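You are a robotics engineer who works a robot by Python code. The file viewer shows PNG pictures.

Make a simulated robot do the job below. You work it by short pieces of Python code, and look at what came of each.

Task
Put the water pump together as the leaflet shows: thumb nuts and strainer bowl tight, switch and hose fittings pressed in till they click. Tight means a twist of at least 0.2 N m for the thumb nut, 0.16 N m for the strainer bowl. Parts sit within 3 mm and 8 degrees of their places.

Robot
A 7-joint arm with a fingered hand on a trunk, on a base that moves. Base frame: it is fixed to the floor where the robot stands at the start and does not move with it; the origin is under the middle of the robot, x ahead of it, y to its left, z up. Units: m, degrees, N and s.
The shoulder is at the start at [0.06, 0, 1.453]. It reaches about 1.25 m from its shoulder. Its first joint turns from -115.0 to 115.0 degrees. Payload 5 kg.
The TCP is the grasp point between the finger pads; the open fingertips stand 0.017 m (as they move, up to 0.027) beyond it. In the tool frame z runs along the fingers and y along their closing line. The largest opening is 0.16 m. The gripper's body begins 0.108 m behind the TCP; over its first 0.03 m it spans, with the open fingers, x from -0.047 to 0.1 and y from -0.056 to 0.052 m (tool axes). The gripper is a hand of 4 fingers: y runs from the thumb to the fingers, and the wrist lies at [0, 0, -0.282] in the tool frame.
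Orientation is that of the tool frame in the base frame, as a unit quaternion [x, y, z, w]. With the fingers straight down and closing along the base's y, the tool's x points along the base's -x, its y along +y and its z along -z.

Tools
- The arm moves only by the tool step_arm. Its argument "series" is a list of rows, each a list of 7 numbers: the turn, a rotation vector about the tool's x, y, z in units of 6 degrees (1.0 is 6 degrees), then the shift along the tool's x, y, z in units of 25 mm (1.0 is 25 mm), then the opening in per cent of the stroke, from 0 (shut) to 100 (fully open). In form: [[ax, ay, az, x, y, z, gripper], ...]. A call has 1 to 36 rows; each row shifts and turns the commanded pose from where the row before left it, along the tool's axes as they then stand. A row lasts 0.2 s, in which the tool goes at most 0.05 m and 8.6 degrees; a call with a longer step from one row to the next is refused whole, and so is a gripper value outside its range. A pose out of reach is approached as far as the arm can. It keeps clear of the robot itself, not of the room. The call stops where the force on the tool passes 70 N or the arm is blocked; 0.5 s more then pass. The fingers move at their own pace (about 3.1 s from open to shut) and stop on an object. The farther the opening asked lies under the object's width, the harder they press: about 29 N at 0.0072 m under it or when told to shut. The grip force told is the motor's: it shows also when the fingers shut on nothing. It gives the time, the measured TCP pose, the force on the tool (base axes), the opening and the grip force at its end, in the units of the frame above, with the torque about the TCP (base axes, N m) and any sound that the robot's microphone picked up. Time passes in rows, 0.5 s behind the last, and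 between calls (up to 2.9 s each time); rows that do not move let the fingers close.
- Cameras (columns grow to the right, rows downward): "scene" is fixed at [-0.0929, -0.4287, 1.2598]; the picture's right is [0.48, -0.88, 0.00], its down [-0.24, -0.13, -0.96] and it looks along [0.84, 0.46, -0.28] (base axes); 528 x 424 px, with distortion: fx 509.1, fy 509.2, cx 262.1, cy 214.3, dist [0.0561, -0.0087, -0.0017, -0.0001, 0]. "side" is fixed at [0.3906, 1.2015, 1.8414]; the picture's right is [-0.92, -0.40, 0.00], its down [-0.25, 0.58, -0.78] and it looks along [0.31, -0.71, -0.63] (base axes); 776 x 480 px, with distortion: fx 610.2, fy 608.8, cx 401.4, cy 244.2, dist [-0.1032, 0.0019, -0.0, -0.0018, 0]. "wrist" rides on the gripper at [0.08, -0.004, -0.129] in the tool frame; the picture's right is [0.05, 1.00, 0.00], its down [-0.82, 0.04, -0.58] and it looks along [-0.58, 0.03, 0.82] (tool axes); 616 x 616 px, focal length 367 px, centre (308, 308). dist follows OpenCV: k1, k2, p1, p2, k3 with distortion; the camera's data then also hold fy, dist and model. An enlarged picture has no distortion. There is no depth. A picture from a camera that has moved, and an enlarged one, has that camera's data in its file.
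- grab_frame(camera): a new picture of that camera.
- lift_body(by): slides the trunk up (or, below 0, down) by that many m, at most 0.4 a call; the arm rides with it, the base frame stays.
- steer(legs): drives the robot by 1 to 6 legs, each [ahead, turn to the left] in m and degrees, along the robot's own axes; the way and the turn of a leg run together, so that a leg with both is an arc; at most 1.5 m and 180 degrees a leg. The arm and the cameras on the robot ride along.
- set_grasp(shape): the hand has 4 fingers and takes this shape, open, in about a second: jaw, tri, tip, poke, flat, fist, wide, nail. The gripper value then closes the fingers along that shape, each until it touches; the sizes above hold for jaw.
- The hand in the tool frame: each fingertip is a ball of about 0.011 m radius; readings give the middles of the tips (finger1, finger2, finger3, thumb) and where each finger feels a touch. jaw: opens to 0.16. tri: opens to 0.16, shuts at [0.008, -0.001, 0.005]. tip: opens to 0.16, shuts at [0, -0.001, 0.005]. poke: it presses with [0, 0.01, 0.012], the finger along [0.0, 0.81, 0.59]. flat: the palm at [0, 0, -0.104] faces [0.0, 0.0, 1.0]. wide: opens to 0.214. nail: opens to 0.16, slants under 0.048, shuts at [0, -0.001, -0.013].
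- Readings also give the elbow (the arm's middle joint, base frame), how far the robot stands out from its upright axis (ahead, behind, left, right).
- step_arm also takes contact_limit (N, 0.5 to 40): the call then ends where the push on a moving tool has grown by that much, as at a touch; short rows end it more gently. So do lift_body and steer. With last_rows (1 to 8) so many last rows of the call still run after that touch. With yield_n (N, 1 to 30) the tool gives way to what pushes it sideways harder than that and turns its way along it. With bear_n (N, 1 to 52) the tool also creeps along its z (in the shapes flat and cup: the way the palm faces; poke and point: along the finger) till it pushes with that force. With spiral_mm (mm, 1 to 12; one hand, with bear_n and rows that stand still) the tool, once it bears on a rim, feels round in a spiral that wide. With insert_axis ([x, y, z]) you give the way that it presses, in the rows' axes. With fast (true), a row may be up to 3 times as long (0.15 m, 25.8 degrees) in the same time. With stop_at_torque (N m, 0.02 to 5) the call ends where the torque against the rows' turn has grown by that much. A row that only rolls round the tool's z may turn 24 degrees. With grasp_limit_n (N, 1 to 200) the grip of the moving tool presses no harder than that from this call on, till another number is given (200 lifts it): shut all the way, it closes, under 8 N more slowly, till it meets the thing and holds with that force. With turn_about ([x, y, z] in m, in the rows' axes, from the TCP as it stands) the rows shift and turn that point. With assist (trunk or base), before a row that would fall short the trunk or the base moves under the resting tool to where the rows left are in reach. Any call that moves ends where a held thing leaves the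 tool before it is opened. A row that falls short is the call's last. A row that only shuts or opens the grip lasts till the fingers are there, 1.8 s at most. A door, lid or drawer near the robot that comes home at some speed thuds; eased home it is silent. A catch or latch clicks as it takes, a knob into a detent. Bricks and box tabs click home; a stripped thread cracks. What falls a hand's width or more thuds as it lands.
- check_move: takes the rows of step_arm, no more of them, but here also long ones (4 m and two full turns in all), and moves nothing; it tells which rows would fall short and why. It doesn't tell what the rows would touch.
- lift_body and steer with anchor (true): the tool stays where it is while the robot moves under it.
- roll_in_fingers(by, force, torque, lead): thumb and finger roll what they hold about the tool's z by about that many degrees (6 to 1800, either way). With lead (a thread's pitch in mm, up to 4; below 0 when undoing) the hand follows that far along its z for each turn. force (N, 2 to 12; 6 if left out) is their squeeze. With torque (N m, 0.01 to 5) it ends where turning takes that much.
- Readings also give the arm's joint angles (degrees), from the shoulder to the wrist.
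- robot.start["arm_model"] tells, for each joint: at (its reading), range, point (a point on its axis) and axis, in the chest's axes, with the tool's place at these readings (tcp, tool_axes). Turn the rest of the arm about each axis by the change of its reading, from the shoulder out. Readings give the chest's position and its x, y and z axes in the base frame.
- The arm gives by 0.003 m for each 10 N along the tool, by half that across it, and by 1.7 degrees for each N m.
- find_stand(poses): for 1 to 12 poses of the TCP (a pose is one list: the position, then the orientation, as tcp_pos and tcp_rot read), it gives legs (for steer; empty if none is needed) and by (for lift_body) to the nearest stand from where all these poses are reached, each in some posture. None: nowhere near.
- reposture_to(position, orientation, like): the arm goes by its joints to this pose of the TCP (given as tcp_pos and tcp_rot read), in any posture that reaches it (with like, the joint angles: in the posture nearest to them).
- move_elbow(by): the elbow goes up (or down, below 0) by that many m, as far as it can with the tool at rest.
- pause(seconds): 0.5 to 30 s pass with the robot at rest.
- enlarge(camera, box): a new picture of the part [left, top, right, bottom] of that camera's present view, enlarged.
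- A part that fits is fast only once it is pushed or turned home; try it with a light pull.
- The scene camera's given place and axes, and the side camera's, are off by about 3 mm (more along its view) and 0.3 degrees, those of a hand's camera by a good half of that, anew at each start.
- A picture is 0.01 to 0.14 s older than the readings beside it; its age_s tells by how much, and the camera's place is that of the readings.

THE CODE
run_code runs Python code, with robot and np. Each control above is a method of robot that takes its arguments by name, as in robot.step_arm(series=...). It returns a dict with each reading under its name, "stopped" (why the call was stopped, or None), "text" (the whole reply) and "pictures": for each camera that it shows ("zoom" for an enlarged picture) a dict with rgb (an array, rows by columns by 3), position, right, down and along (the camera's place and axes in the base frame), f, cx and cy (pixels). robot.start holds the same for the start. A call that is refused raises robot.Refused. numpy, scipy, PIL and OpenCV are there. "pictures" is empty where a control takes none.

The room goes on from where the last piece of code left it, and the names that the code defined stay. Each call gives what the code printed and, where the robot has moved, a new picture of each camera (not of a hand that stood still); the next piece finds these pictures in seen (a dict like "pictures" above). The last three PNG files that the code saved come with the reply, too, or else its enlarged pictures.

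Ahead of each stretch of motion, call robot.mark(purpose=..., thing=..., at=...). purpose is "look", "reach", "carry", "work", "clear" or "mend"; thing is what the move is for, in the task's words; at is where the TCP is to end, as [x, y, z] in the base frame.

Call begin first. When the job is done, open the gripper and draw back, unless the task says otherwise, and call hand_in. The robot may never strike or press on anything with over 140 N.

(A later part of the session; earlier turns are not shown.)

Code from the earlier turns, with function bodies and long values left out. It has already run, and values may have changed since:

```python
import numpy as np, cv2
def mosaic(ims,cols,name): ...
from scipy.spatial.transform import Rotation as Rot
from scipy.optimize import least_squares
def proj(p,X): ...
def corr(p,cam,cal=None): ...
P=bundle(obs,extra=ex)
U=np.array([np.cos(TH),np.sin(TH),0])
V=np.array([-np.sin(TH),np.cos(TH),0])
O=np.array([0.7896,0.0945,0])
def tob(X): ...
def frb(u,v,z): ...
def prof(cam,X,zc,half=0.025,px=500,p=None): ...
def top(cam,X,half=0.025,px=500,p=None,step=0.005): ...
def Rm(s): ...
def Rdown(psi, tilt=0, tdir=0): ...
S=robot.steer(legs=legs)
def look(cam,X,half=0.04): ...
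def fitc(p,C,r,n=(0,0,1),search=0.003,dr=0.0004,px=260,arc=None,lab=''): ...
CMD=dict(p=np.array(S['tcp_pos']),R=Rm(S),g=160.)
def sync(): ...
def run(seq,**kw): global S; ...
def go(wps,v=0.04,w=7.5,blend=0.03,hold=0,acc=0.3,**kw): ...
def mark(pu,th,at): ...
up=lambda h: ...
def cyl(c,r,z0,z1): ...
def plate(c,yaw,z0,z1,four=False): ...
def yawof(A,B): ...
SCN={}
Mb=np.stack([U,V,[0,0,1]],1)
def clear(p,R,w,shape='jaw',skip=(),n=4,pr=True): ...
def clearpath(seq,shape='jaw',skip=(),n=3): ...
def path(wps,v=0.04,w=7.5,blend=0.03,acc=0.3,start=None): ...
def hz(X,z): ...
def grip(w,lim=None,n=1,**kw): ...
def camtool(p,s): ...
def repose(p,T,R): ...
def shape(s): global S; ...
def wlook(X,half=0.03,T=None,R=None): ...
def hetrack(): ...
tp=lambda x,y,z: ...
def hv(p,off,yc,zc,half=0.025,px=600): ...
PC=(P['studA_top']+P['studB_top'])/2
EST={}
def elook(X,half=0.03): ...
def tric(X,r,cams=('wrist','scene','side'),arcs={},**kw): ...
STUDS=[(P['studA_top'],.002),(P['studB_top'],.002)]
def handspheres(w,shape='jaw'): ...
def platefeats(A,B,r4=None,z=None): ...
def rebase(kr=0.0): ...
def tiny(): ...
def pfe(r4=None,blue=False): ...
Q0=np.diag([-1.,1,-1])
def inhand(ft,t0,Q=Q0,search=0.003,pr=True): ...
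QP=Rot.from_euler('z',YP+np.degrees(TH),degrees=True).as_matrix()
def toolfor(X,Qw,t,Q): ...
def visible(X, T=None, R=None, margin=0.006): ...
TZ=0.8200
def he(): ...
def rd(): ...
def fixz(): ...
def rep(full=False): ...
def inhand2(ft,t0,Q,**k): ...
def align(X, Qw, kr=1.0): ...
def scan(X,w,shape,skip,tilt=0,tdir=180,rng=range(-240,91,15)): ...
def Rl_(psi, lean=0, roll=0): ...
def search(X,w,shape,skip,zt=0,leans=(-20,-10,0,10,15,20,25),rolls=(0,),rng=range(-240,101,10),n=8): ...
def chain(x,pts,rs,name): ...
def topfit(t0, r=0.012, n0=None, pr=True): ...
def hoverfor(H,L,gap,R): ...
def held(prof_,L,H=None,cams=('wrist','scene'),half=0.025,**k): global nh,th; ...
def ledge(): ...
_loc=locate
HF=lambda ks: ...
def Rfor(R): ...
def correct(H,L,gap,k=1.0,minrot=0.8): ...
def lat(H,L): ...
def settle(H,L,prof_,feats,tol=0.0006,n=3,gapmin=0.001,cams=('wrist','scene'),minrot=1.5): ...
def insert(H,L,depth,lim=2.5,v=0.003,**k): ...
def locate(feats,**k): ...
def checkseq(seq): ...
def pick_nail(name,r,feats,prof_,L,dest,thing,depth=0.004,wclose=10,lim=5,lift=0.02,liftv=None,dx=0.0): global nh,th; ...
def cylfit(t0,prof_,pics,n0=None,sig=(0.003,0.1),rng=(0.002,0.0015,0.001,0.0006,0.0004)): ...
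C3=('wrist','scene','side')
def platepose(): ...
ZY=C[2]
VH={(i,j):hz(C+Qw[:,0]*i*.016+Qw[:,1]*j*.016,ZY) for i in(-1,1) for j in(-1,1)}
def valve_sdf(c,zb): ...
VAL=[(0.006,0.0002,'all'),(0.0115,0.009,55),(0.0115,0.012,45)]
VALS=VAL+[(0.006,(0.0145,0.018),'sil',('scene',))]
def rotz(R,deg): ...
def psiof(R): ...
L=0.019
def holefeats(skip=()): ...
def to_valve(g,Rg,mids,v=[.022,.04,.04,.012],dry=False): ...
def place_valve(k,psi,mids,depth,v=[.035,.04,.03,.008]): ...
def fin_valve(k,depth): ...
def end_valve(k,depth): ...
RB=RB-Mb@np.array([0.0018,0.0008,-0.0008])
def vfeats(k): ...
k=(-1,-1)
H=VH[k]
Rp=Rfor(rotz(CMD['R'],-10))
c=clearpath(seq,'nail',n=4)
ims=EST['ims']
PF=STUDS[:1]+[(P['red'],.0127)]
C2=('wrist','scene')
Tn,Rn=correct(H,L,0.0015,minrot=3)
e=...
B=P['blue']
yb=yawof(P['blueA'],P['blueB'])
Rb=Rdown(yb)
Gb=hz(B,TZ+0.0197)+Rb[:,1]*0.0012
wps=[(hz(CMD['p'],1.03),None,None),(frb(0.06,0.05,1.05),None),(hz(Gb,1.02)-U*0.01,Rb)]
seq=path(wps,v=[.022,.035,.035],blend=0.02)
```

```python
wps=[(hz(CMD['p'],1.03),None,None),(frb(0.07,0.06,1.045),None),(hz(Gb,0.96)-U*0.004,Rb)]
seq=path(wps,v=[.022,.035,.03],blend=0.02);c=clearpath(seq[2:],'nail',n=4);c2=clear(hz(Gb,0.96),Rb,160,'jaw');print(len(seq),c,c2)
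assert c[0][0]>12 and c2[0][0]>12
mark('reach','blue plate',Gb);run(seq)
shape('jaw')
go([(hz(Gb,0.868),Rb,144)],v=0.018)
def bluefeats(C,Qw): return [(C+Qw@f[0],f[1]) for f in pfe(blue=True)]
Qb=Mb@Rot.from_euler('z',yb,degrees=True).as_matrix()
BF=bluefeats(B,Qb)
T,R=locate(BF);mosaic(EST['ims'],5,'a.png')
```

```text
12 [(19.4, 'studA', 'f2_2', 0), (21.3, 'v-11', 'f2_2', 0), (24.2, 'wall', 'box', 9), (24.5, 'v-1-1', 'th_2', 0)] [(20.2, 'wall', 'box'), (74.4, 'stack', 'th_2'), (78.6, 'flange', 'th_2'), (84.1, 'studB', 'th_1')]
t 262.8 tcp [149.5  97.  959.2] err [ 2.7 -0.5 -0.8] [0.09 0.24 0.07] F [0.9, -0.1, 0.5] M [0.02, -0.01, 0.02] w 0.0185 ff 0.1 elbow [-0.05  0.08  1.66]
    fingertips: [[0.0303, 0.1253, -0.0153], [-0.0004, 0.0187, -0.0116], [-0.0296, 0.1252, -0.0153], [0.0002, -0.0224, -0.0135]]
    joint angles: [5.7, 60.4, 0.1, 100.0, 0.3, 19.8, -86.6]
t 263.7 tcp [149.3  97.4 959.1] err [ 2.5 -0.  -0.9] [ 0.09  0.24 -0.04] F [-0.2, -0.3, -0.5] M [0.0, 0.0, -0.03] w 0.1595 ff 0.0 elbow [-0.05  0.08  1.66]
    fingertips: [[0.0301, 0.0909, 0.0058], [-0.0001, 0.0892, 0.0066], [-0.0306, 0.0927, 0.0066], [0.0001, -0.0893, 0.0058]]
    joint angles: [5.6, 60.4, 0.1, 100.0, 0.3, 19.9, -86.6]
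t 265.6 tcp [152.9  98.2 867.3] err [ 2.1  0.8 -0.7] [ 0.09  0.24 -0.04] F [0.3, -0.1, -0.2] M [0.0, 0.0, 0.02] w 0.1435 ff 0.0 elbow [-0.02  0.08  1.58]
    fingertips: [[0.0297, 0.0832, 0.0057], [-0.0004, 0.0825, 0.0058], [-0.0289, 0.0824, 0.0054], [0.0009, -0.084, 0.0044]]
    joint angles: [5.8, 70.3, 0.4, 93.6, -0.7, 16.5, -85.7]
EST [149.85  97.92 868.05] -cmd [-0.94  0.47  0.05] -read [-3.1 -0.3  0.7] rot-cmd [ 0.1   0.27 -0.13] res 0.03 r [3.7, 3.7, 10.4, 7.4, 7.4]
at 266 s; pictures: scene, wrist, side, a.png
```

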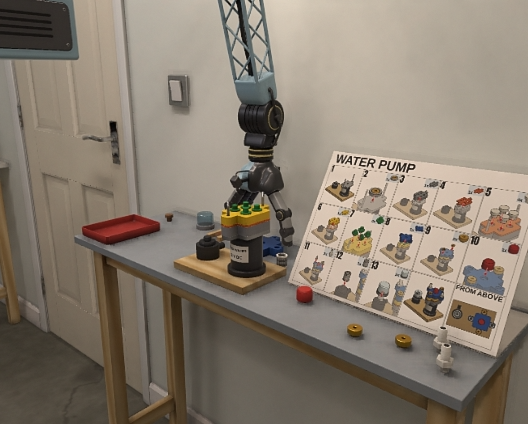

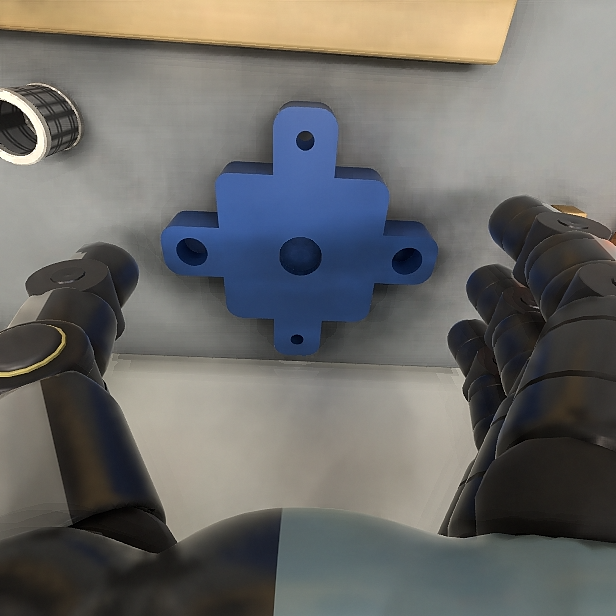

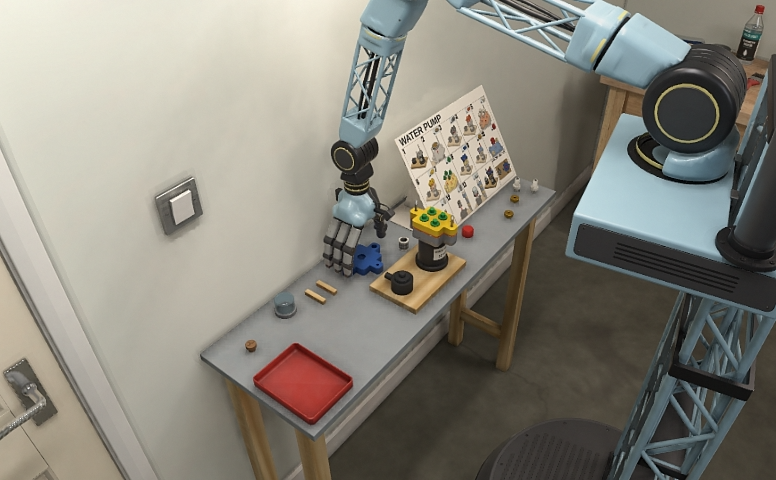

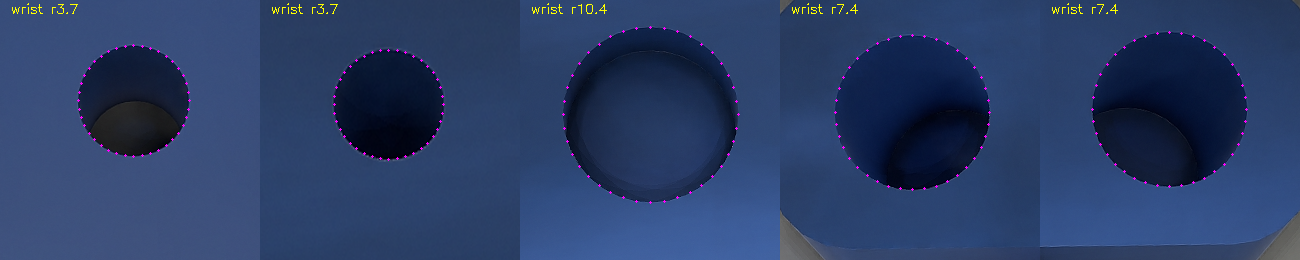

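```python
RB=RB+Mb@np.array([0.0018,0.0008,-0.0008])
rebase();Gb=hz(B,TZ+0.0192)+Rb[:,1]*0.0012
go([(hz(Gb,0.856),Rb),(Gb,Rb)],v=[.006,.004],blend=0.002,contact_limit=3.5)
T,R=locate(BF);e=R.T@(T-Gb);print(np.round(e*1000,2))
if not S['stopped'] and np.abs(e).max()<0.0015:
    rebase();grip(121,20,n=2)
    mark('carry','blue plate',hz(PC,0.992))
    go([(CMD['p']+up(0.03)-U*0.002,)],v=0.01)
    th,Qh=inhand2(pfe(blue=True),np.array([0.0,-0.0012,-0.0006]),Q0)
tiny()
```

```text
t 267.4 tcp [150.8  97.5 838.6] err [-0.   0.1 -0.6] [ 0.19  0.37 -0.04] F [-0.7, -0.3, -0.3] M [-0.02, -0.03, 0.0] w 0.1435 ff 0.1 elbow [-0.01  0.08  1.55]
    fingertips: [[0.0297, 0.0832, 0.0057], [-0.0004, 0.0825, 0.0058], [-0.0289, 0.0824, 0.0054], [0.0009, -0.084, 0.0044]]
    joint angles: [6.0, 73.4, 0.5, 91.1, -1.1, 15.8, -85.5]
EST [150.73  96.99 839.17] -cmd [-0.07 -0.46 -0.03] -read [-0.  -0.6  0.6] rot-cmd [ 0.16  0.29 -0.1 ] res 0.04 r [3.7, 3.7, 10.4, 7.4, 7.4]
[ 0.07 -0.46  0.03]
t 268.9 tcp [151.1  96.8 839.9] err [ 0.3 -0.2  0.7] [ 0.09  0.24 -0.04] F [1.2, -0.4, 0.7] M [-0.05, -0.01, 0.02] w 0.1162 ff 8.9 elbow [-0.01  0.09  1.56]
    mean force: [0.11, -0.08, 0.65]
    fingertips: [[0.0304, 0.0583, 0.0069], [-0.0002, 0.0785, 0.0051], [-0.03, 0.0609, 0.0082], [0.0006, -0.0704, 0.0063]]
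    touch: [-, [0.0002, 0.0712, 0.0052], [-0.0348, 0.0634, 0.0205], [0.0006, -0.0616, 0.0037]]
    joint angles: [5.9, 73.3, 0.5, 91.2, -1.1, 15.7, -85.5]
t 270.2 tcp [148.9  97.  868.8] err [ 0.1 -0.  -0.4] [ 0.19  0.37 -0.04] F [-0.4, -0.1, -1.5] M [-0.02, 0.01, 0.01] w 0.1214 ff 1.7 elbow [-0.01  0.09  1.58]
    fingertips: [[0.03, 0.0681, 0.0077], [-0.0001, 0.073, 0.0063], [-0.0304, 0.0671, 0.0068], [0.0002, -0.0776, 0.0035]]
    touch: [-, [0.0005, 0.0648, 0.0057], -, [-0.0002, -0.066, 0.0007]]
    joint angles: [5.4, 70.1, -0.2, 93.9, 1.3, 16.3, -87.4]
inhand [ 0.17 -0.78 -0.67] rot [ 0.29 -0.71 -0.13]
at 270 s; pictures: scene, wrist, side, z.png
```

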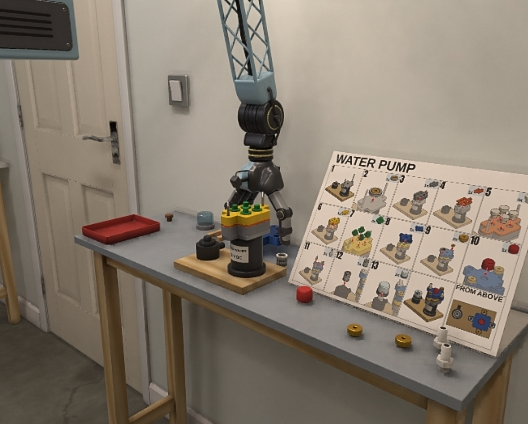

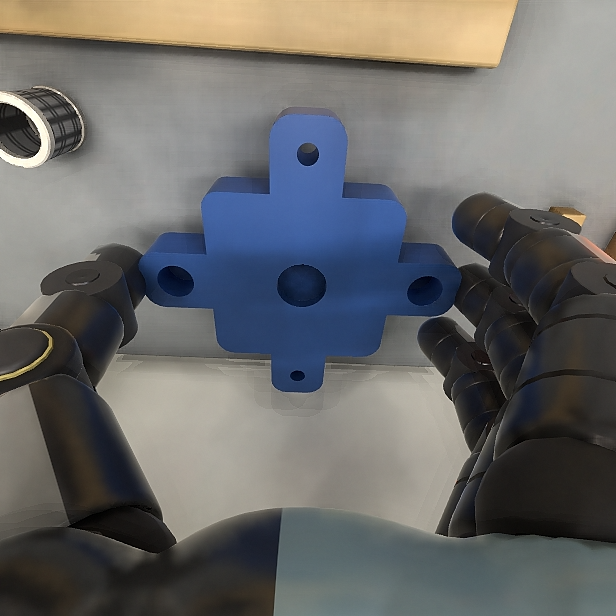

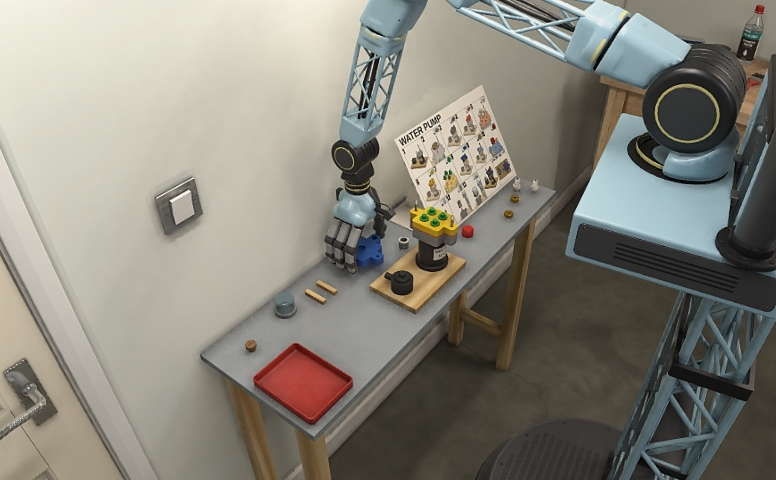

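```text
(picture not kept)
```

```python
grip(90,20,n=2)
th,Qh=inhand2(pfe(blue=True),np.array([0.0,S['fingertips'][3][1]+0.0785-0.002,-0.0006]),Q0)
mosaic(EST['ims'],5,'a.png')
```

```text
t 271.3 tcp [148.9  96.9 868.7] err [ 0.2 -0.1 -0.5] [ 0.19  0.37 -0.04] F [0.4, -0.4, -0.7] M [0.0, 0.0, 0.03] w 0.1045 ff 19.8 elbow [-0.02  0.09  1.58]
    mean force: [-0.1, 0.12, -1.23]
    fingertips: [[0.03, 0.0529, 0.006], [-0.0004, 0.0798, 0.003], [-0.03, 0.0526, 0.0072], [0.0, -0.0695, 0.0041]]
    touch: [-, [0.0007, 0.0711, 0.0043], [-0.0301, 0.0432, 0.007], [-0.0002, -0.0614, 0.0019]]
    joint angles: [5.4, 70.1, -0.2, 93.8, 1.3, 16.3, -87.4]
inhand [ 0.14  5.64 -1.32] rot [-0.22 -0.58 -0.12]
at 271 s; pictures: scene, wrist, side, a.png
```

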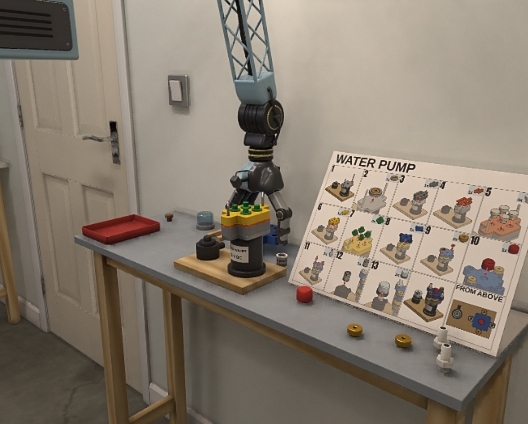

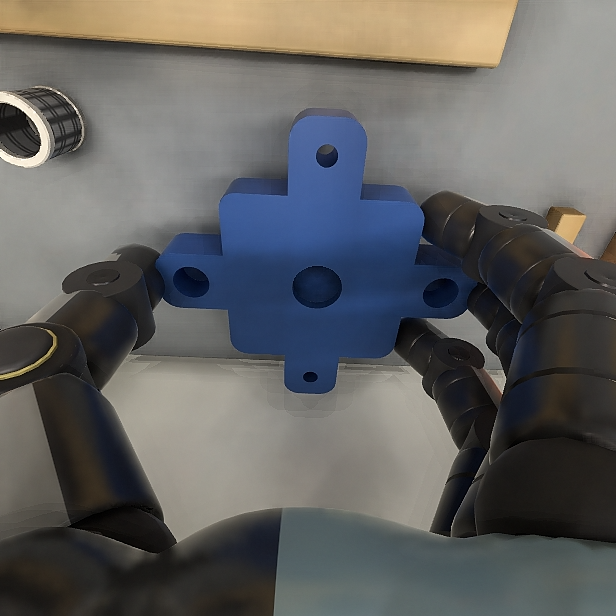

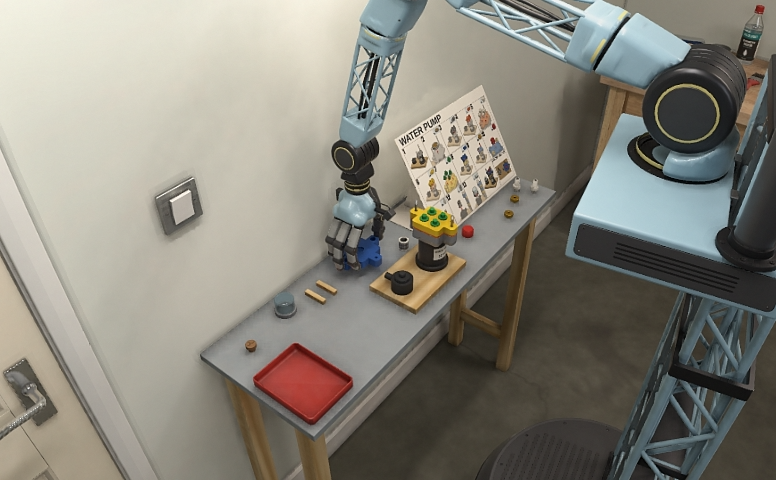

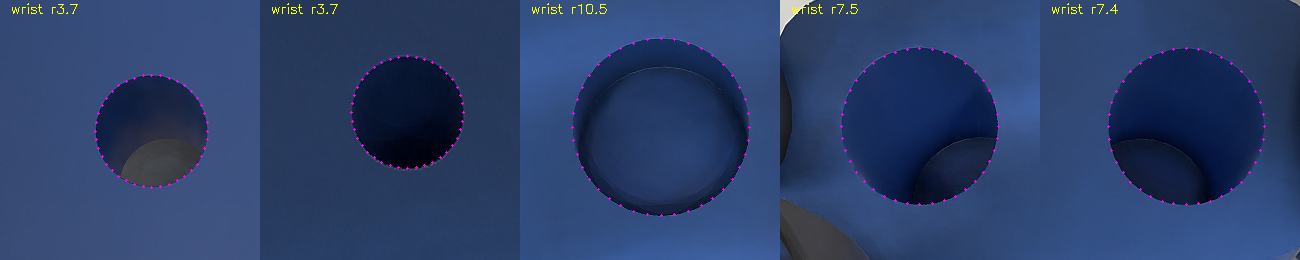

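```python
del SCN['blue']
Xh=hz(PC,1.0033+0.020+0.005)
Tn,Rn=toolfor(Xh,QP,th,Qh)
wps=[(frb(0.14,0.092,0.99),None),(frb(0.09,0.055,1.052),None),(hz(Tn,1.05),Rn),(Tn,Rn)]
seq=path(wps,v=[.03,.03,.025,.008],blend=0.02);print(len(seq),clearpath([(p,R,132) for p,R,g in seq],'jaw',n=3))
# plate corners against the stack and studs
pts=np.array([[x,y,z] for x,y in[(.064,.013),(.064,-.013),(-.064,.013),(-.064,-.013),(.038,.038),(-.038,.038),(.038,-.038),(-.038,-.038),(.013,.066),(-.013,.066),(.013,-.066),(-.013,-.066),(0,0),(-.052,0),(.052,0)] for z in(0,-.02)])
m=min(min(SCN[k](((p+(R@(th+(Qh@pts.T).T).T).T)-O)@Mb).min() for k in('stack','studA','studB','leaflet','wall')) for p,R,g in seq[:-3]);print(m)
assert m>0.008
run(seq)
FX=[(P['red'],.0127),STUDS[0]]
print([visible(f[0]) for f in FX])
tiny()
```

```text
16 [(22.6, 'wall', 'box', 0), (36.4, 'table', 'nail', 0), (36.8, 'screen', 'nail', 0)]
0.025096550952418903
t 274.9 tcp [   1.3   -5.2 1027.9] err [1.  0.1 0.9] [0.23 0.34 0.06] F [0.1, -0.8, -1.5] M [-0.02, 0.03, 0.04] w 0.1028 ff 20.0 elbow [-0.1   0.01  1.76]
    fingertips: [[0.03, 0.0529, 0.006], [0.0, 0.0776, 0.004], [-0.03, 0.0526, 0.0072], [0.0002, -0.0708, 0.0041]]
    touch: [-, [0.0003, 0.0704, 0.0033], -, [-0.0003, -0.0613, 0.0021]]
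    joint angles: [16.1, 47.5, 0.3, 123.8, -2.2, 9.7, -93.9]
[True, True]
at 275 s; pictures: scene, wrist, side, z.png
```

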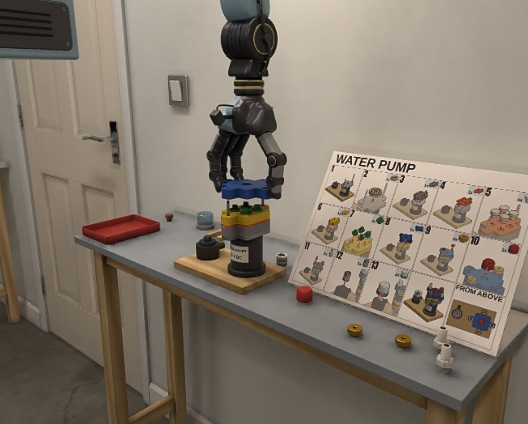

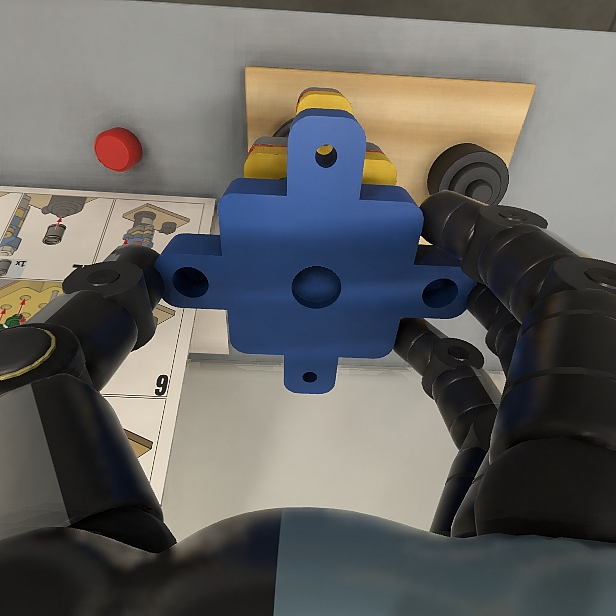

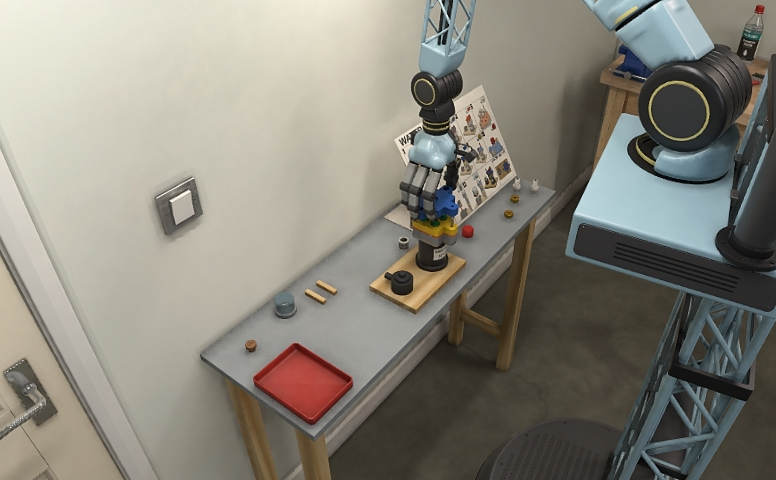

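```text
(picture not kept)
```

```python
def bluepose(feats,views=(('scene',0),('side',0),('scene',2),('scene',4),('side',2)),pr=True):
    global th,Qh
    T,R=_loc(feats,pr=False);ims=list(EST['ims'])
    ft=pfe(blue=True);th,Qh=inhand2(ft,th,Qh)
    obs=[]
    for cam,i in views:
        X=T+R@(th+Qh@ft[i][0]);f=fitc(look(cam,X,ft[i][1]+0.01),X,ft[i][1],dr=0.0003,search=0.002);obs.append((cam,i,f));ims.append(f['im'])
    fs=EST['fs'];T0,R0=T,R
    def res(x):
        T,R=T0+x[:3],Rot.from_rotvec(x[3:]).as_matrix()@R0;r=[]
        for F,f in zip(feats,fs):
            q=corr(repose(f['p'],T,R),'wrist');r+=list((proj(q,F[0])[0]-f['uv'])*np.linalg.norm(F[0]-q['position'])/q['f']/0.00015)
        for cam,i,f in obs:
            X=T+R@(th+Qh@ft[i][0]);q=corr(f['p'],cam);r+=list((proj(q,X)[0]-f['uv'])*np.linalg.norm(X-q['position'])/q['f']/0.00015)
        return np.r_[r,x[:3]/0.002,np.degrees(x[3:])/np.array([.1,.1,.2])]
    s=least_squares(res,np.zeros(6),x_scale=0.001,loss='soft_l1',f_scale=1.5)
    EST['T'],EST['R']=T0+s.x[:3],Rot.from_rotvec(s.x[3:]).as_matrix()@R0;EST['ims']=ims
    print('res',np.round(s.fun[:-6]*.15,2),'-cmd',np.round(Mb.T@(EST['T']-CMD['p'])*1000,2))
    return platepose()
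a,b=bluepose(FX[:1]);mosaic(EST['ims'],6,'a.png')
```

```text
inhand [ 0.08  5.34 -1.38] rot [-0.14 -0.61 -0.09]
res [-0.01  0.01 -0.23  0.06  0.16 -0.01 -0.09  0.04  0.25  0.03 -0.34 -0.18] -cmd [ 1.12 -0.16  0.29]
A-stud [ 1.1  -0.48 25.59] B-stud [ 1.27 -0.42 25.14] tilt [ 0.32 -0.08]
at 275 s; pictures: a.png
```

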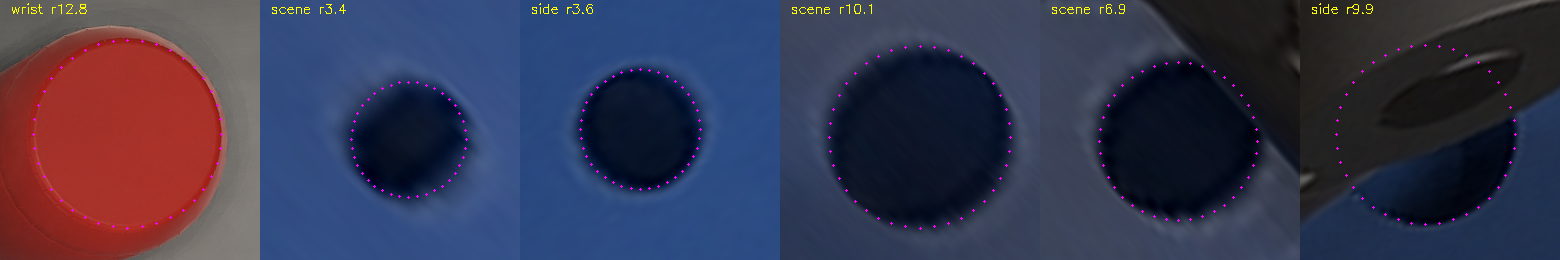

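```python
VW=(('scene',0),('side',0),('scene',2),('scene',4))
Tn,Rn=align(hz(PC,1.0033+0.020+0.002),QP,kr=0.0)
rebase();go([(Tn,Rn),(Tn-up(0.010),Rn)],v=[.002,.003],blend=0.0005,contact_limit=3.5)
if S['stopped']: sync();CMD['p']=rd()
a,b=bluepose(FX[:1],VW);ims=EST['ims']
T,R=_loc(FX);platepose();mosaic(ims+EST['ims'][1:],6,'a.png')
```

```text
move [-1.18  0.45 -3.36] [0. 0. 0.]
t 276.4 tcp [   1.9   -4.7 1013.8] err [ 1.6  0.3 -0.1] [0.12 0.33 0.07] F [-0.6, 0.7, -2.0] M [-0.01, 0.02, -0.03] w 0.1028 ff 20.1 elbow [-0.1   0.    1.75]
    fingertips: [[0.03, 0.0529, 0.006], [0.0, 0.0776, 0.004], [-0.03, 0.0526, 0.0072], [0.0002, -0.0708, 0.0041]]
    touch: [-, [-0.0004, 0.0711, 0.004], -, [0.0005, -0.0614, 0.002]]
    joint angles: [16.1, 49.1, 0.3, 123.4, -2.4, 8.5, -93.7]
inhand [ 0.07  5.25 -1.31] rot [-0.17 -0.63 -0.11]
res [ 0.02  0.01 -0.08  0.01 -0.03  0.06 -0.11 -0.09  0.39  0.03] -cmd [ 0.25 -0.2   0.17]
A-stud [ 0.17 -0.41 12.33] B-stud [ 0.33 -0.18 11.88] tilt [ 0.32 -0.12]
EST [   0.84   -5.51 1013.38] -cmd [ 0.53 -0.48 -0.54] -read [-1.1 -0.8 -0.4] rot-cmd [0.15 0.37 0.1 ] res 0.01 r [12.8, 2.0]
A-stud [ 0.45 -0.66 11.62] B-stud [ 0.62 -0.49 11.17] tilt [ 0.32 -0.1 ]
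at 276 s; pictures: scene, wrist, side, a.png
```

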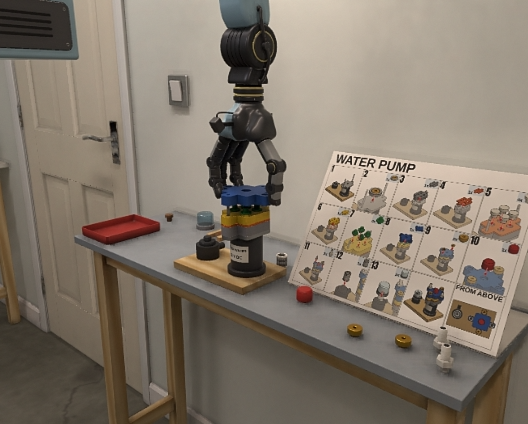

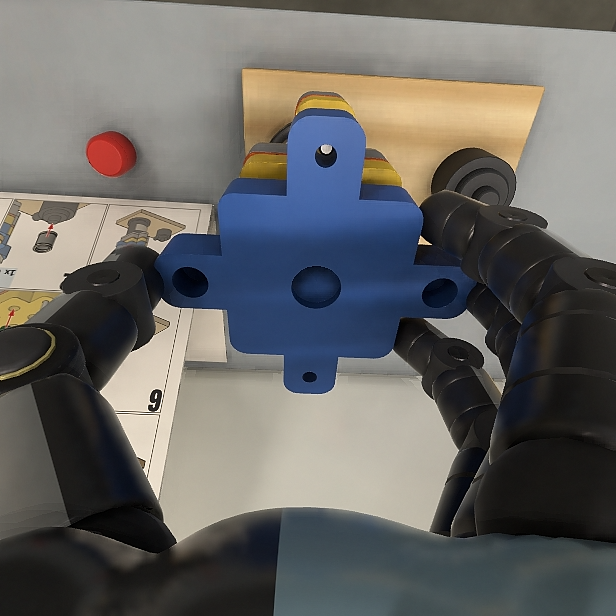

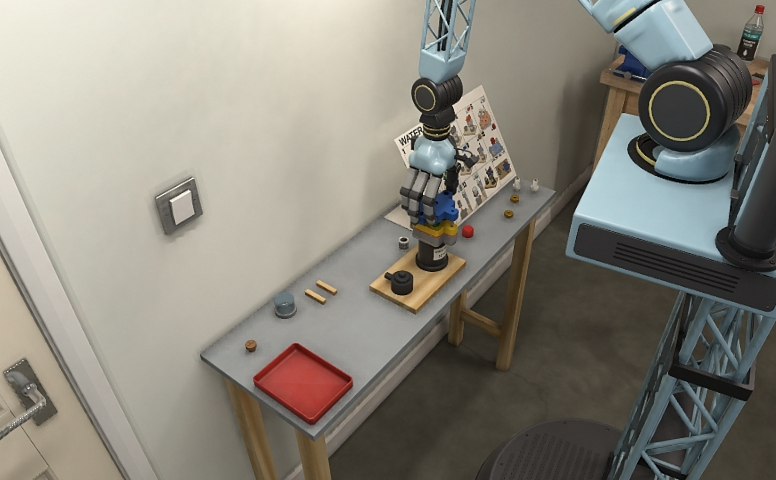

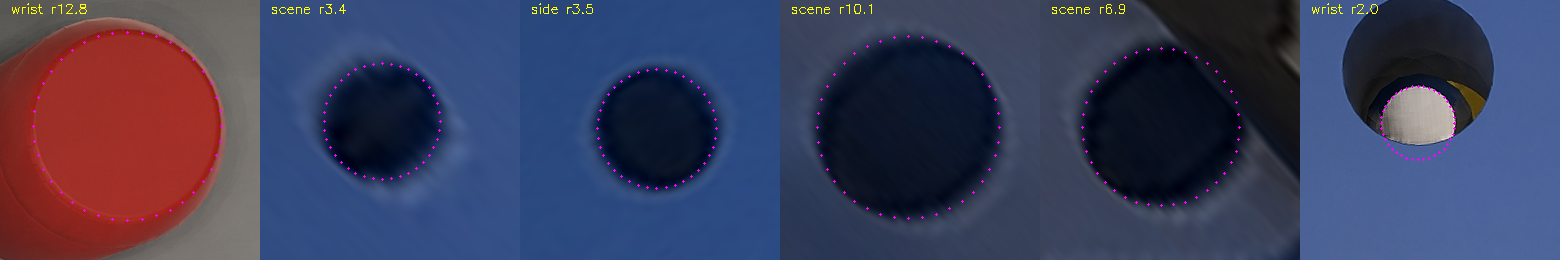

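```python
a,b=bluepose(FX,VW)
rebase();p0=CMD['p']-U*0.0003+V*0.00045
dz=(a[2]+b[2])/2-0.9903
go([(p0-up(0.0015),),(p0-up(0.008),),(p0-up(dz),)],v=[.0015,.003,.004],blend=0.0003,contact_limit=4.5)
print(S['stopped'])
keep=CMD['p'].copy();CMD['p']=rd()
a,b=bluepose(FX,VW);print('top z',(a[2]+b[2])/2)
if not S['stopped']: CMD['p']=keep
mosaic([prof('scene',PC,0.98,0.075,700),prof('side',PC,0.98,0.075,700)],2,'a.png')
```

```text
inhand [ 0.08  5.21 -1.3 ] rot [-0.15 -0.64 -0.11]
res [ 0.02 -0.   -0.22  0.1   0.02  0.04  0.01  0.02 -0.02 -0.07  0.44  0.01] -cmd [ 0.3  -0.25  0.17]
A-stud [ 0.21 -0.51 12.31] B-stud [ 0.37 -0.25 11.87] tilt [ 0.32 -0.11]
t 278.8 tcp [ -0.   -4.4 990.2] err [-0.3  0.5  1.2] [0.12 0.33 0.18] F [-0.1, 1.2, -0.8] M [-0.01, -0.01, 0.02] w 0.1028 ff 19.4 elbow [-0.09  0.01  1.73]
    fingertips: [[0.03, 0.0529, 0.006], [0.0, 0.0776, 0.004], [-0.03, 0.0526, 0.0072], [0.0002, -0.0708, 0.0041]]
    touch: [-, [-0.0003, 0.0709, 0.0033], -, [-0.0002, -0.0617, 0.0006]]
    joint angles: [15.9, 51.8, 0.2, 122.5, -2.7, 6.6, -93.3]
    stopped in row 8: the force on the tool changed by as much as was asked; the commanded pose now lies on the row's line, as far along as the tool got
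stopped in row 8: the force on the tool changed by as much as was asked; the commanded pose now lies on the row's line, as far along as the tool got
inhand [ 0.12  5.2  -1.38] rot [-0.17 -1.   -0.12]
res [-0.02  0.03 -0.39  0.09  0.27  0.05  0.06  0.   -0.1  -0.06  0.38 -0.03] -cmd [-0.51  0.05  0.83]
A-stud [ -0.94   0.48 -11.01] B-stud [ -0.78   0.64 -10.78] tilt [-0.06 -0.03]
top z 0.9924035974814455
at 279 s; pictures: scene, wrist, side, a.png
```

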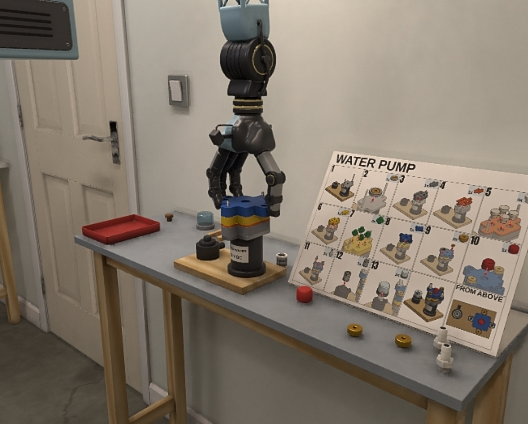

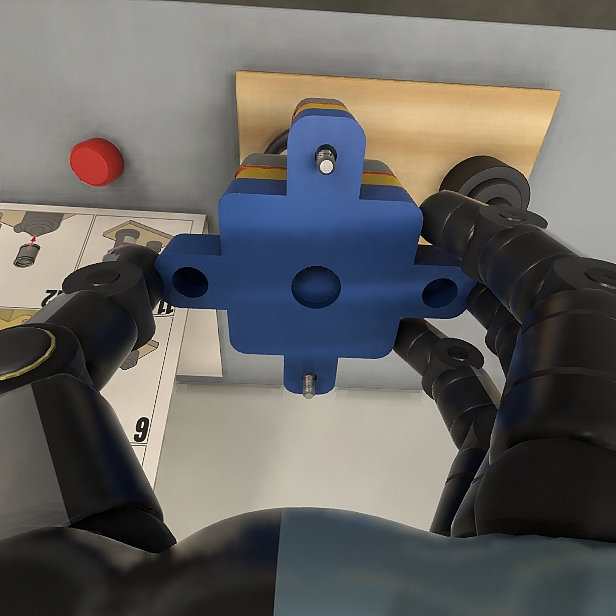

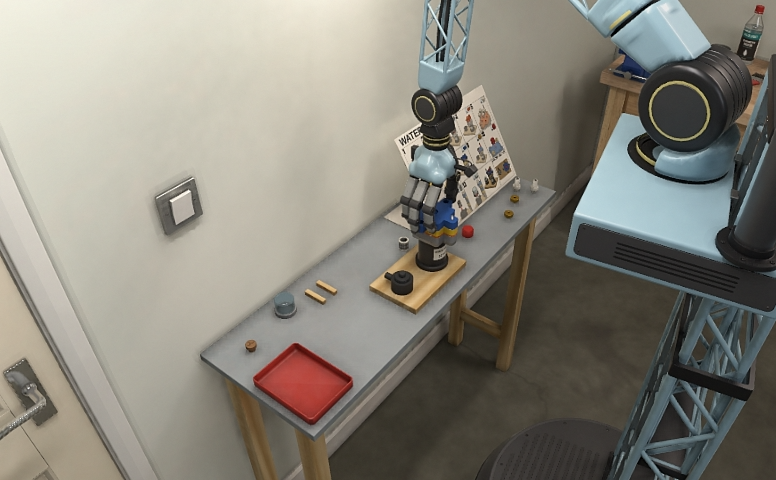

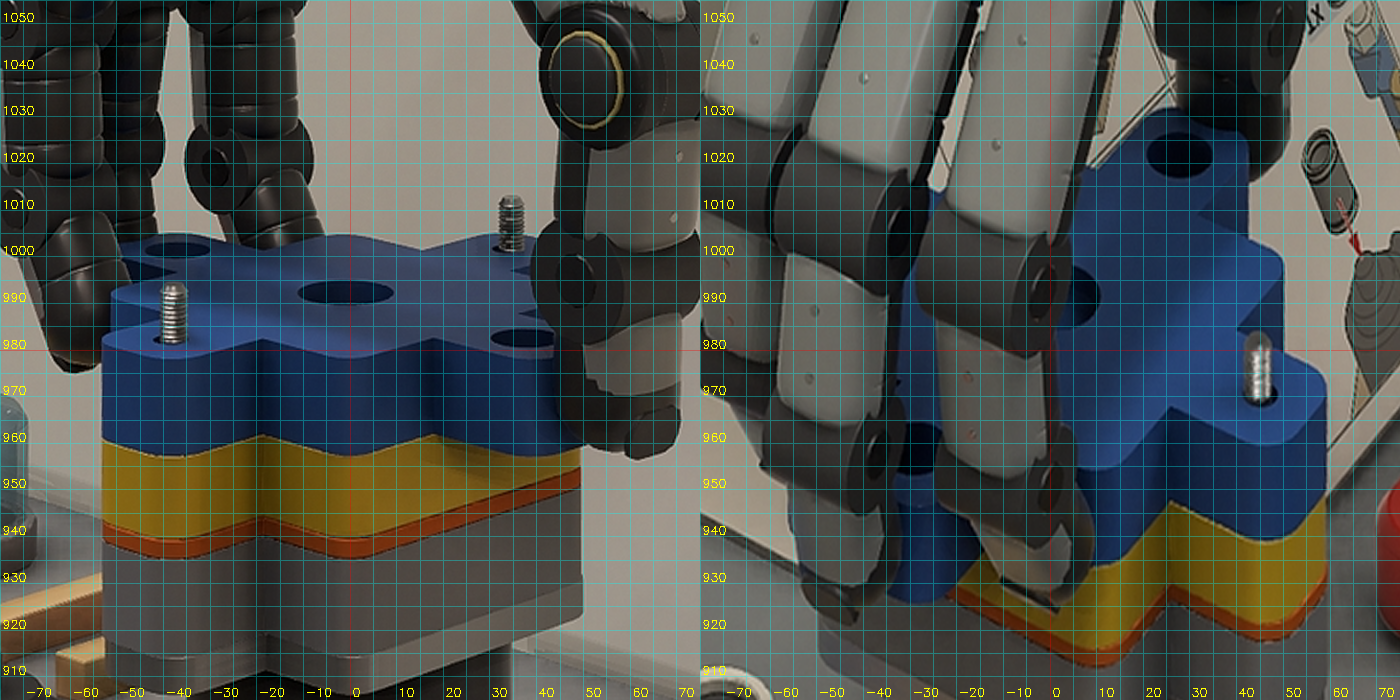

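```python
rebase()
mark('clear','blue plate',CMD['p']+up(0.05))
grip(152,200,n=1)
a,b=bluepose(FX,VW)
BC=EST['T']+EST['R']@th;BQ=EST['R']@Qh;ZB=BC[2];print(np.round(tob(BC)*1000,2))
for k in [k for k in SCN if k.startswith('v')]: del SCN[k]
SCN['stack']=plate((0,0),0,0.925,0.9718);SCN['bluep']=plate((0,0),0,0.9718,ZB,four=True)
for w in (24.5,36):
    sp,nm=handspheres(w,'tip');print(w,[(n,np.round(s*1000,1).tolist()) for s,n in zip(sp,nm) if n=='nail' or n.startswith('sq')][:8],[np.round(s*1000,1).tolist() for s,n in zip(sp,nm) if n in('f2_2','th_2')][::6])
for nme,ps in (('nut1',(-23.5,6.5,36.5)),('nut2',(-8.7,21.3,51.3))):
    for psi in ps: print(nme,psi,clear(hz(P[nme],TZ+0.0192),Rdown(psi),34,'tip',skip=(nme,)+(('nut1',) if nme=='nut2' else ())))
for s in ('studA_top','studB_top'):
    for psi in (20,6,-10,-25): print(s,psi,clear(hz(P[s],ZB+0.014+0.002),Rdown(psi),24.5,'tip',skip=(s[:5],),n=3))
tiny()
```

```text
t 280.5 tcp [  0.   -4.5 990.5] err [ 0.5 -0.1 -0.5] [0.23 0.34 0.06] F [-0.3, 0.4, -0.8] M [0.0, -0.01, -0.02] w 0.1522 ff 0.1 elbow [-0.09  0.01  1.73]
    mean force: [-0.03, 0.14, -0.1]
    fingertips: [[0.0303, 0.0867, 0.0056], [-0.0007, 0.0907, 0.0064], [-0.0297, 0.0869, 0.0068], [0.0003, -0.0884, 0.0036]]
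    joint angles: [16.0, 51.8, 0.2, 122.5, -2.8, 6.6, -93.3]
inhand [ 0.16  5.24 -1.19] rot [-0.11 -0.91 -0.12]
res [-0.01 -0.01 -0.23  0.05 -0.07 -0.04  0.07 -0.07  0.07  0.02  0.19  0.08] -cmd [ 0.18 -0.22  0.13]
A-stud [ -0.8    0.32 -11.01] B-stud [ -0.64   0.45 -10.9 ] tilt [ 0.02 -0.04]
[ -0.48   0.7  992.34]
24.5 [('nail', [-4.0, 19.7, 17.0, 1.5]), ('nail', [4.0, 19.7, 17.0, 1.5]), ('nail', [-5.0, -28.4, 17.6, 1.5]), ('nail', [5.0, -28.4, 17.6, 1.5])] [[0.0, 42.5, -12.0, 12.0], [0.0, 22.4, 5.8, 10.2], [0.0, -26.2, 0.4, 12.6]]
36 [('nail', [-4.0, 26.0, 17.1, 1.5]), ('nail', [4.0, 26.0, 17.1, 1.5]), ('nail', [-5.0, -34.5, 17.5, 1.5]), ('nail', [5.0, -34.5, 17.5, 1.5])] [[0.0, 47.2, -12.9, 12.0], [0.0, 28.2, 5.8, 10.2], [0.0, -31.8, 0.4, 12.6]]
nut1 -23.5 [(0.2, 'table', 'nail'), (6.0, 'red', 'f1_2'), (12.5, 'leaflet', 'f3_2'), (21.7, 'leafbase', 'f3_2')]
nut1 6.5 [(0.2, 'table', 'nail'), (10.1, 'red', 'f3_2'), (24.0, 'nut2', 'th_2'), (56.7, 'fit1', 'th_0')]
nut1 36.5 [(0.2, 'table', 'nail'), (26.2, 'nut2', 'th_2'), (56.7, 'leaflet', 'th_2'), (58.2, 'fit1', 'th_0')]
nut2 -8.7 [(0.2, 'table', 'nail'), (5.9, 'fit1', 'th_1'), (9.5, 'fit2', 'th_1'), (17.0, 'leaflet', 'f3_2')]
nut2 21.3 [(-10.0, 'fit1', 'th_1'), (0.2, 'table', 'nail'), (27.5, 'fit2', 'th_1'), (40.9, 'leaflet', 'th_2')]
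nut2 51.3 [(0.2, 'table', 'nail'), (2.1, 'fit1', 'th_1'), (29.1, 'leaflet', 'th_2'), (31.0, 'leafbase', 'th_2')]
studA_top 20 [(-2.2, 'bluep', 'nail'), (17.4, 'stack', 'nail'), (57.5, 'flange', 'nail')]
studA_top 6 [(3.8, 'bluep', 'f2_2'), (18.3, 'stack', 'nail'), (57.8, 'flange', 'nail')]
studA_top -10 [(3.6, 'bluep', 'f2_2'), (18.9, 'stack', 'nail'), (58.5, 'flange', 'nail')]
studA_top -25 [(0.2, 'bluep', 'nail'), (18.2, 'stack', 'nail'), (58.2, 'flange', 'nail')]
studB_top 20 [(1.9, 'bluep', 'f2_2'), (18.4, 'stack', 'nail'), (58.3, 'flange', 'nail')]
studB_top 6 [(3.8, 'bluep', 'th_2'), (19.1, 'stack', 'nail'), (58.5, 'flange', 'nail')]
studB_top -10 [(2.8, 'bluep', 'nail'), (17.9, 'stack', 'nail'), (57.7, 'flange', 'nail')]
studB_top -25 [(-3.1, 'bluep', 'nail'), (17.4, 'stack', 'nail'), (57.5, 'flange', 'nail')]
at 281 s; pictures: scene, wrist, side, z.png
```

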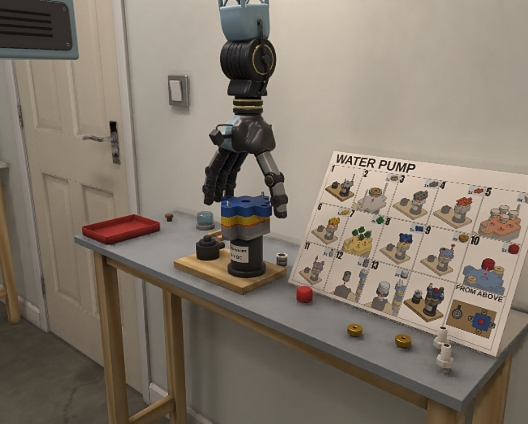

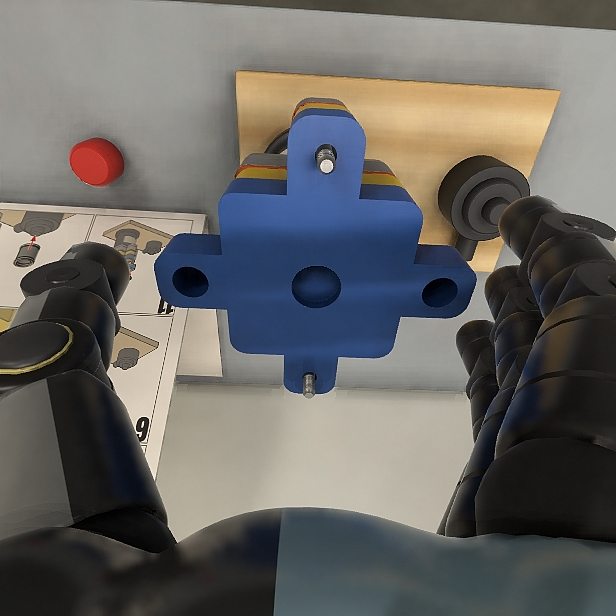

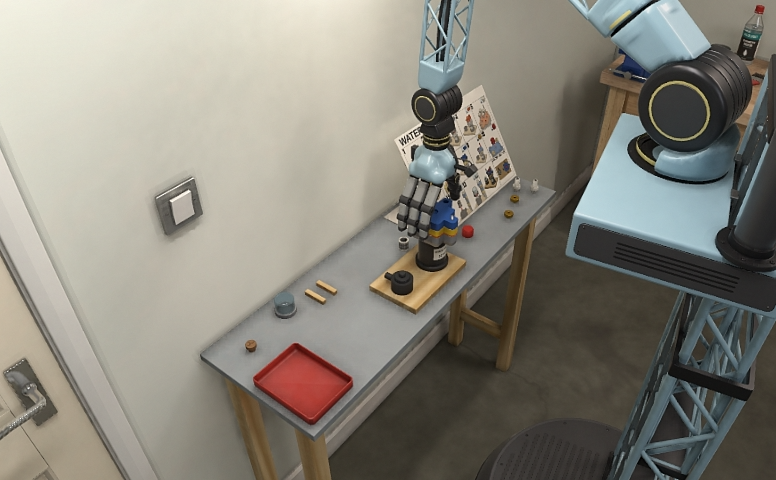

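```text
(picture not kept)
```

```python
rebase()
Rn1=Rdown(6.5);Gn=hz(P['nut1'],TZ+0.0193)+Rn1[:,1]*0.001
wps=[(hz(CMD['p'],1.04),None,None),(frb(-0.035,-0.17,1.04),None),(hz(Gn,0.94),Rn1)]
seq=path(wps,v=[.022,.04,.035],blend=0.02);c=clearpath(seq[1:],'jaw',n=4);c2=clear(hz(Gn,0.94),Rn1,160,'tip');print(len(seq),c,c2,clear(hz(Gn,0.895),Rn1,110,'tip'))
assert c[0][0]>8 and c2[0][0]>12
mark('reach','thumb nut',Gn);run(seq)
shape('tip')
go([(hz(Gn,0.885),Rn1,35),(hz(Gn,0.862),Rn1)],v=[.006,.007],blend=0.002)
NF=[(P['nut1'],.0036),(P['red'],.0127),(P['nut2'],.0036)]
print([visible(f[0]) for f in NF])
tiny()
```

```text
14 [(6.7, 'bluep', 'f2_2', 0), (20.8, 'studA', 'nail', 4), (36.5, 'studB', 'f3_2', 3), (40.9, 'stack', 'f3_2', 0)] [(70.4, 'fit1', 'nail'), (75.8, 'fit2', 'nail'), (89.4, 'nut2', 'th_2'), (95.0, 'red', 'nail')] [(44.5, 'nut2', 'nail'), (53.9, 'fit1', 'nail'), (55.0, 'red', 'f3_2'), (56.8, 'table', 'nail')]
Traceback (most recent call last):
  File "code140", line 5, in <module>
    assert c[0][0]>8 and c2[0][0]>12
           ^^^^^^^^^^^^^^^^^^^^^^^^^
AssertionError
at 281 s; pictures: none, as the robot has not moved
```

```python
mark('reach','thumb nut',Gn);run(seq)
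shape('tip')
go([(hz(Gn,0.885),Rn1,35),(hz(Gn,0.862),Rn1)],v=[.006,.007],blend=0.002)
NF=[(P['nut1'],.0036),(P['red'],.0127),(P['nut2'],.0036)]
print([visible(f[0]) for f in NF])
X=P['nut1'];T0=rd()
mosaic([top('wrist',X,0.02,px=500,p=wlook(X,0.03,T0,Rm(S))),prof('scene',X,0.845,0.04)],2,'a.png')
```

```text
t 283.8 tcp [ -52.7 -305.1  938.9] err [-0.6 -0.7 -1.1] [-0.02  0.11 -0.11] F [0.1, 0.6, 0.8] M [0.02, -0.01, -0.02] w 0.1522 ff 0.0 elbow [-0.15 -0.25  1.67]
    fingertips: [[0.0303, 0.0867, 0.0056], [0.0001, 0.0868, 0.0067], [-0.0297, 0.0869, 0.0068], [0.0009, -0.0893, 0.0041]]
    joint angles: [51.0, 59.7, 3.5, 111.0, -18.2, 10.1, -117.8]
t 284.7 tcp [ -52.5 -305.2  938.6] err [-0.4 -0.9 -1.4] [-0.02  0.11 -0.11] F [0.6, -0.1, 0.1] M [-0.01, 0.02, -0.02] w 0.159 ff 0.0 elbow [-0.15 -0.25  1.67]
    fingertips: [[0.0305, 0.1202, -0.0115], [0.0, 0.0902, 0.0067], [-0.03, 0.123, -0.0143], [0.0002, -0.093, 0.004]]
    joint angles: [50.9, 59.7, 3.4, 111.0, -18.2, 10.0, -117.7]
t 288.5 tcp [ -51.7 -304.1  859.3] err [ 0.4  0.3 -2.7] [-0.02  0.11 -0.11] F [-0.4, -1.1, -0.7] M [-0.01, -0.02, 0.01] w 0.0354 ff 0.0 elbow [-0.13 -0.26  1.6 ]
    fingertips: [[0.0299, 0.1241, -0.0149], [0.0, 0.0268, 0.0062], [-0.0302, 0.1226, -0.0127], [0.0004, -0.0308, 0.0046]]
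    joint angles: [49.8, 68.5, 2.1, 105.7, -19.3, 6.4, -116.3]
[True, False, True]
at 289 s; pictures: scene, wrist, side, a.png
```

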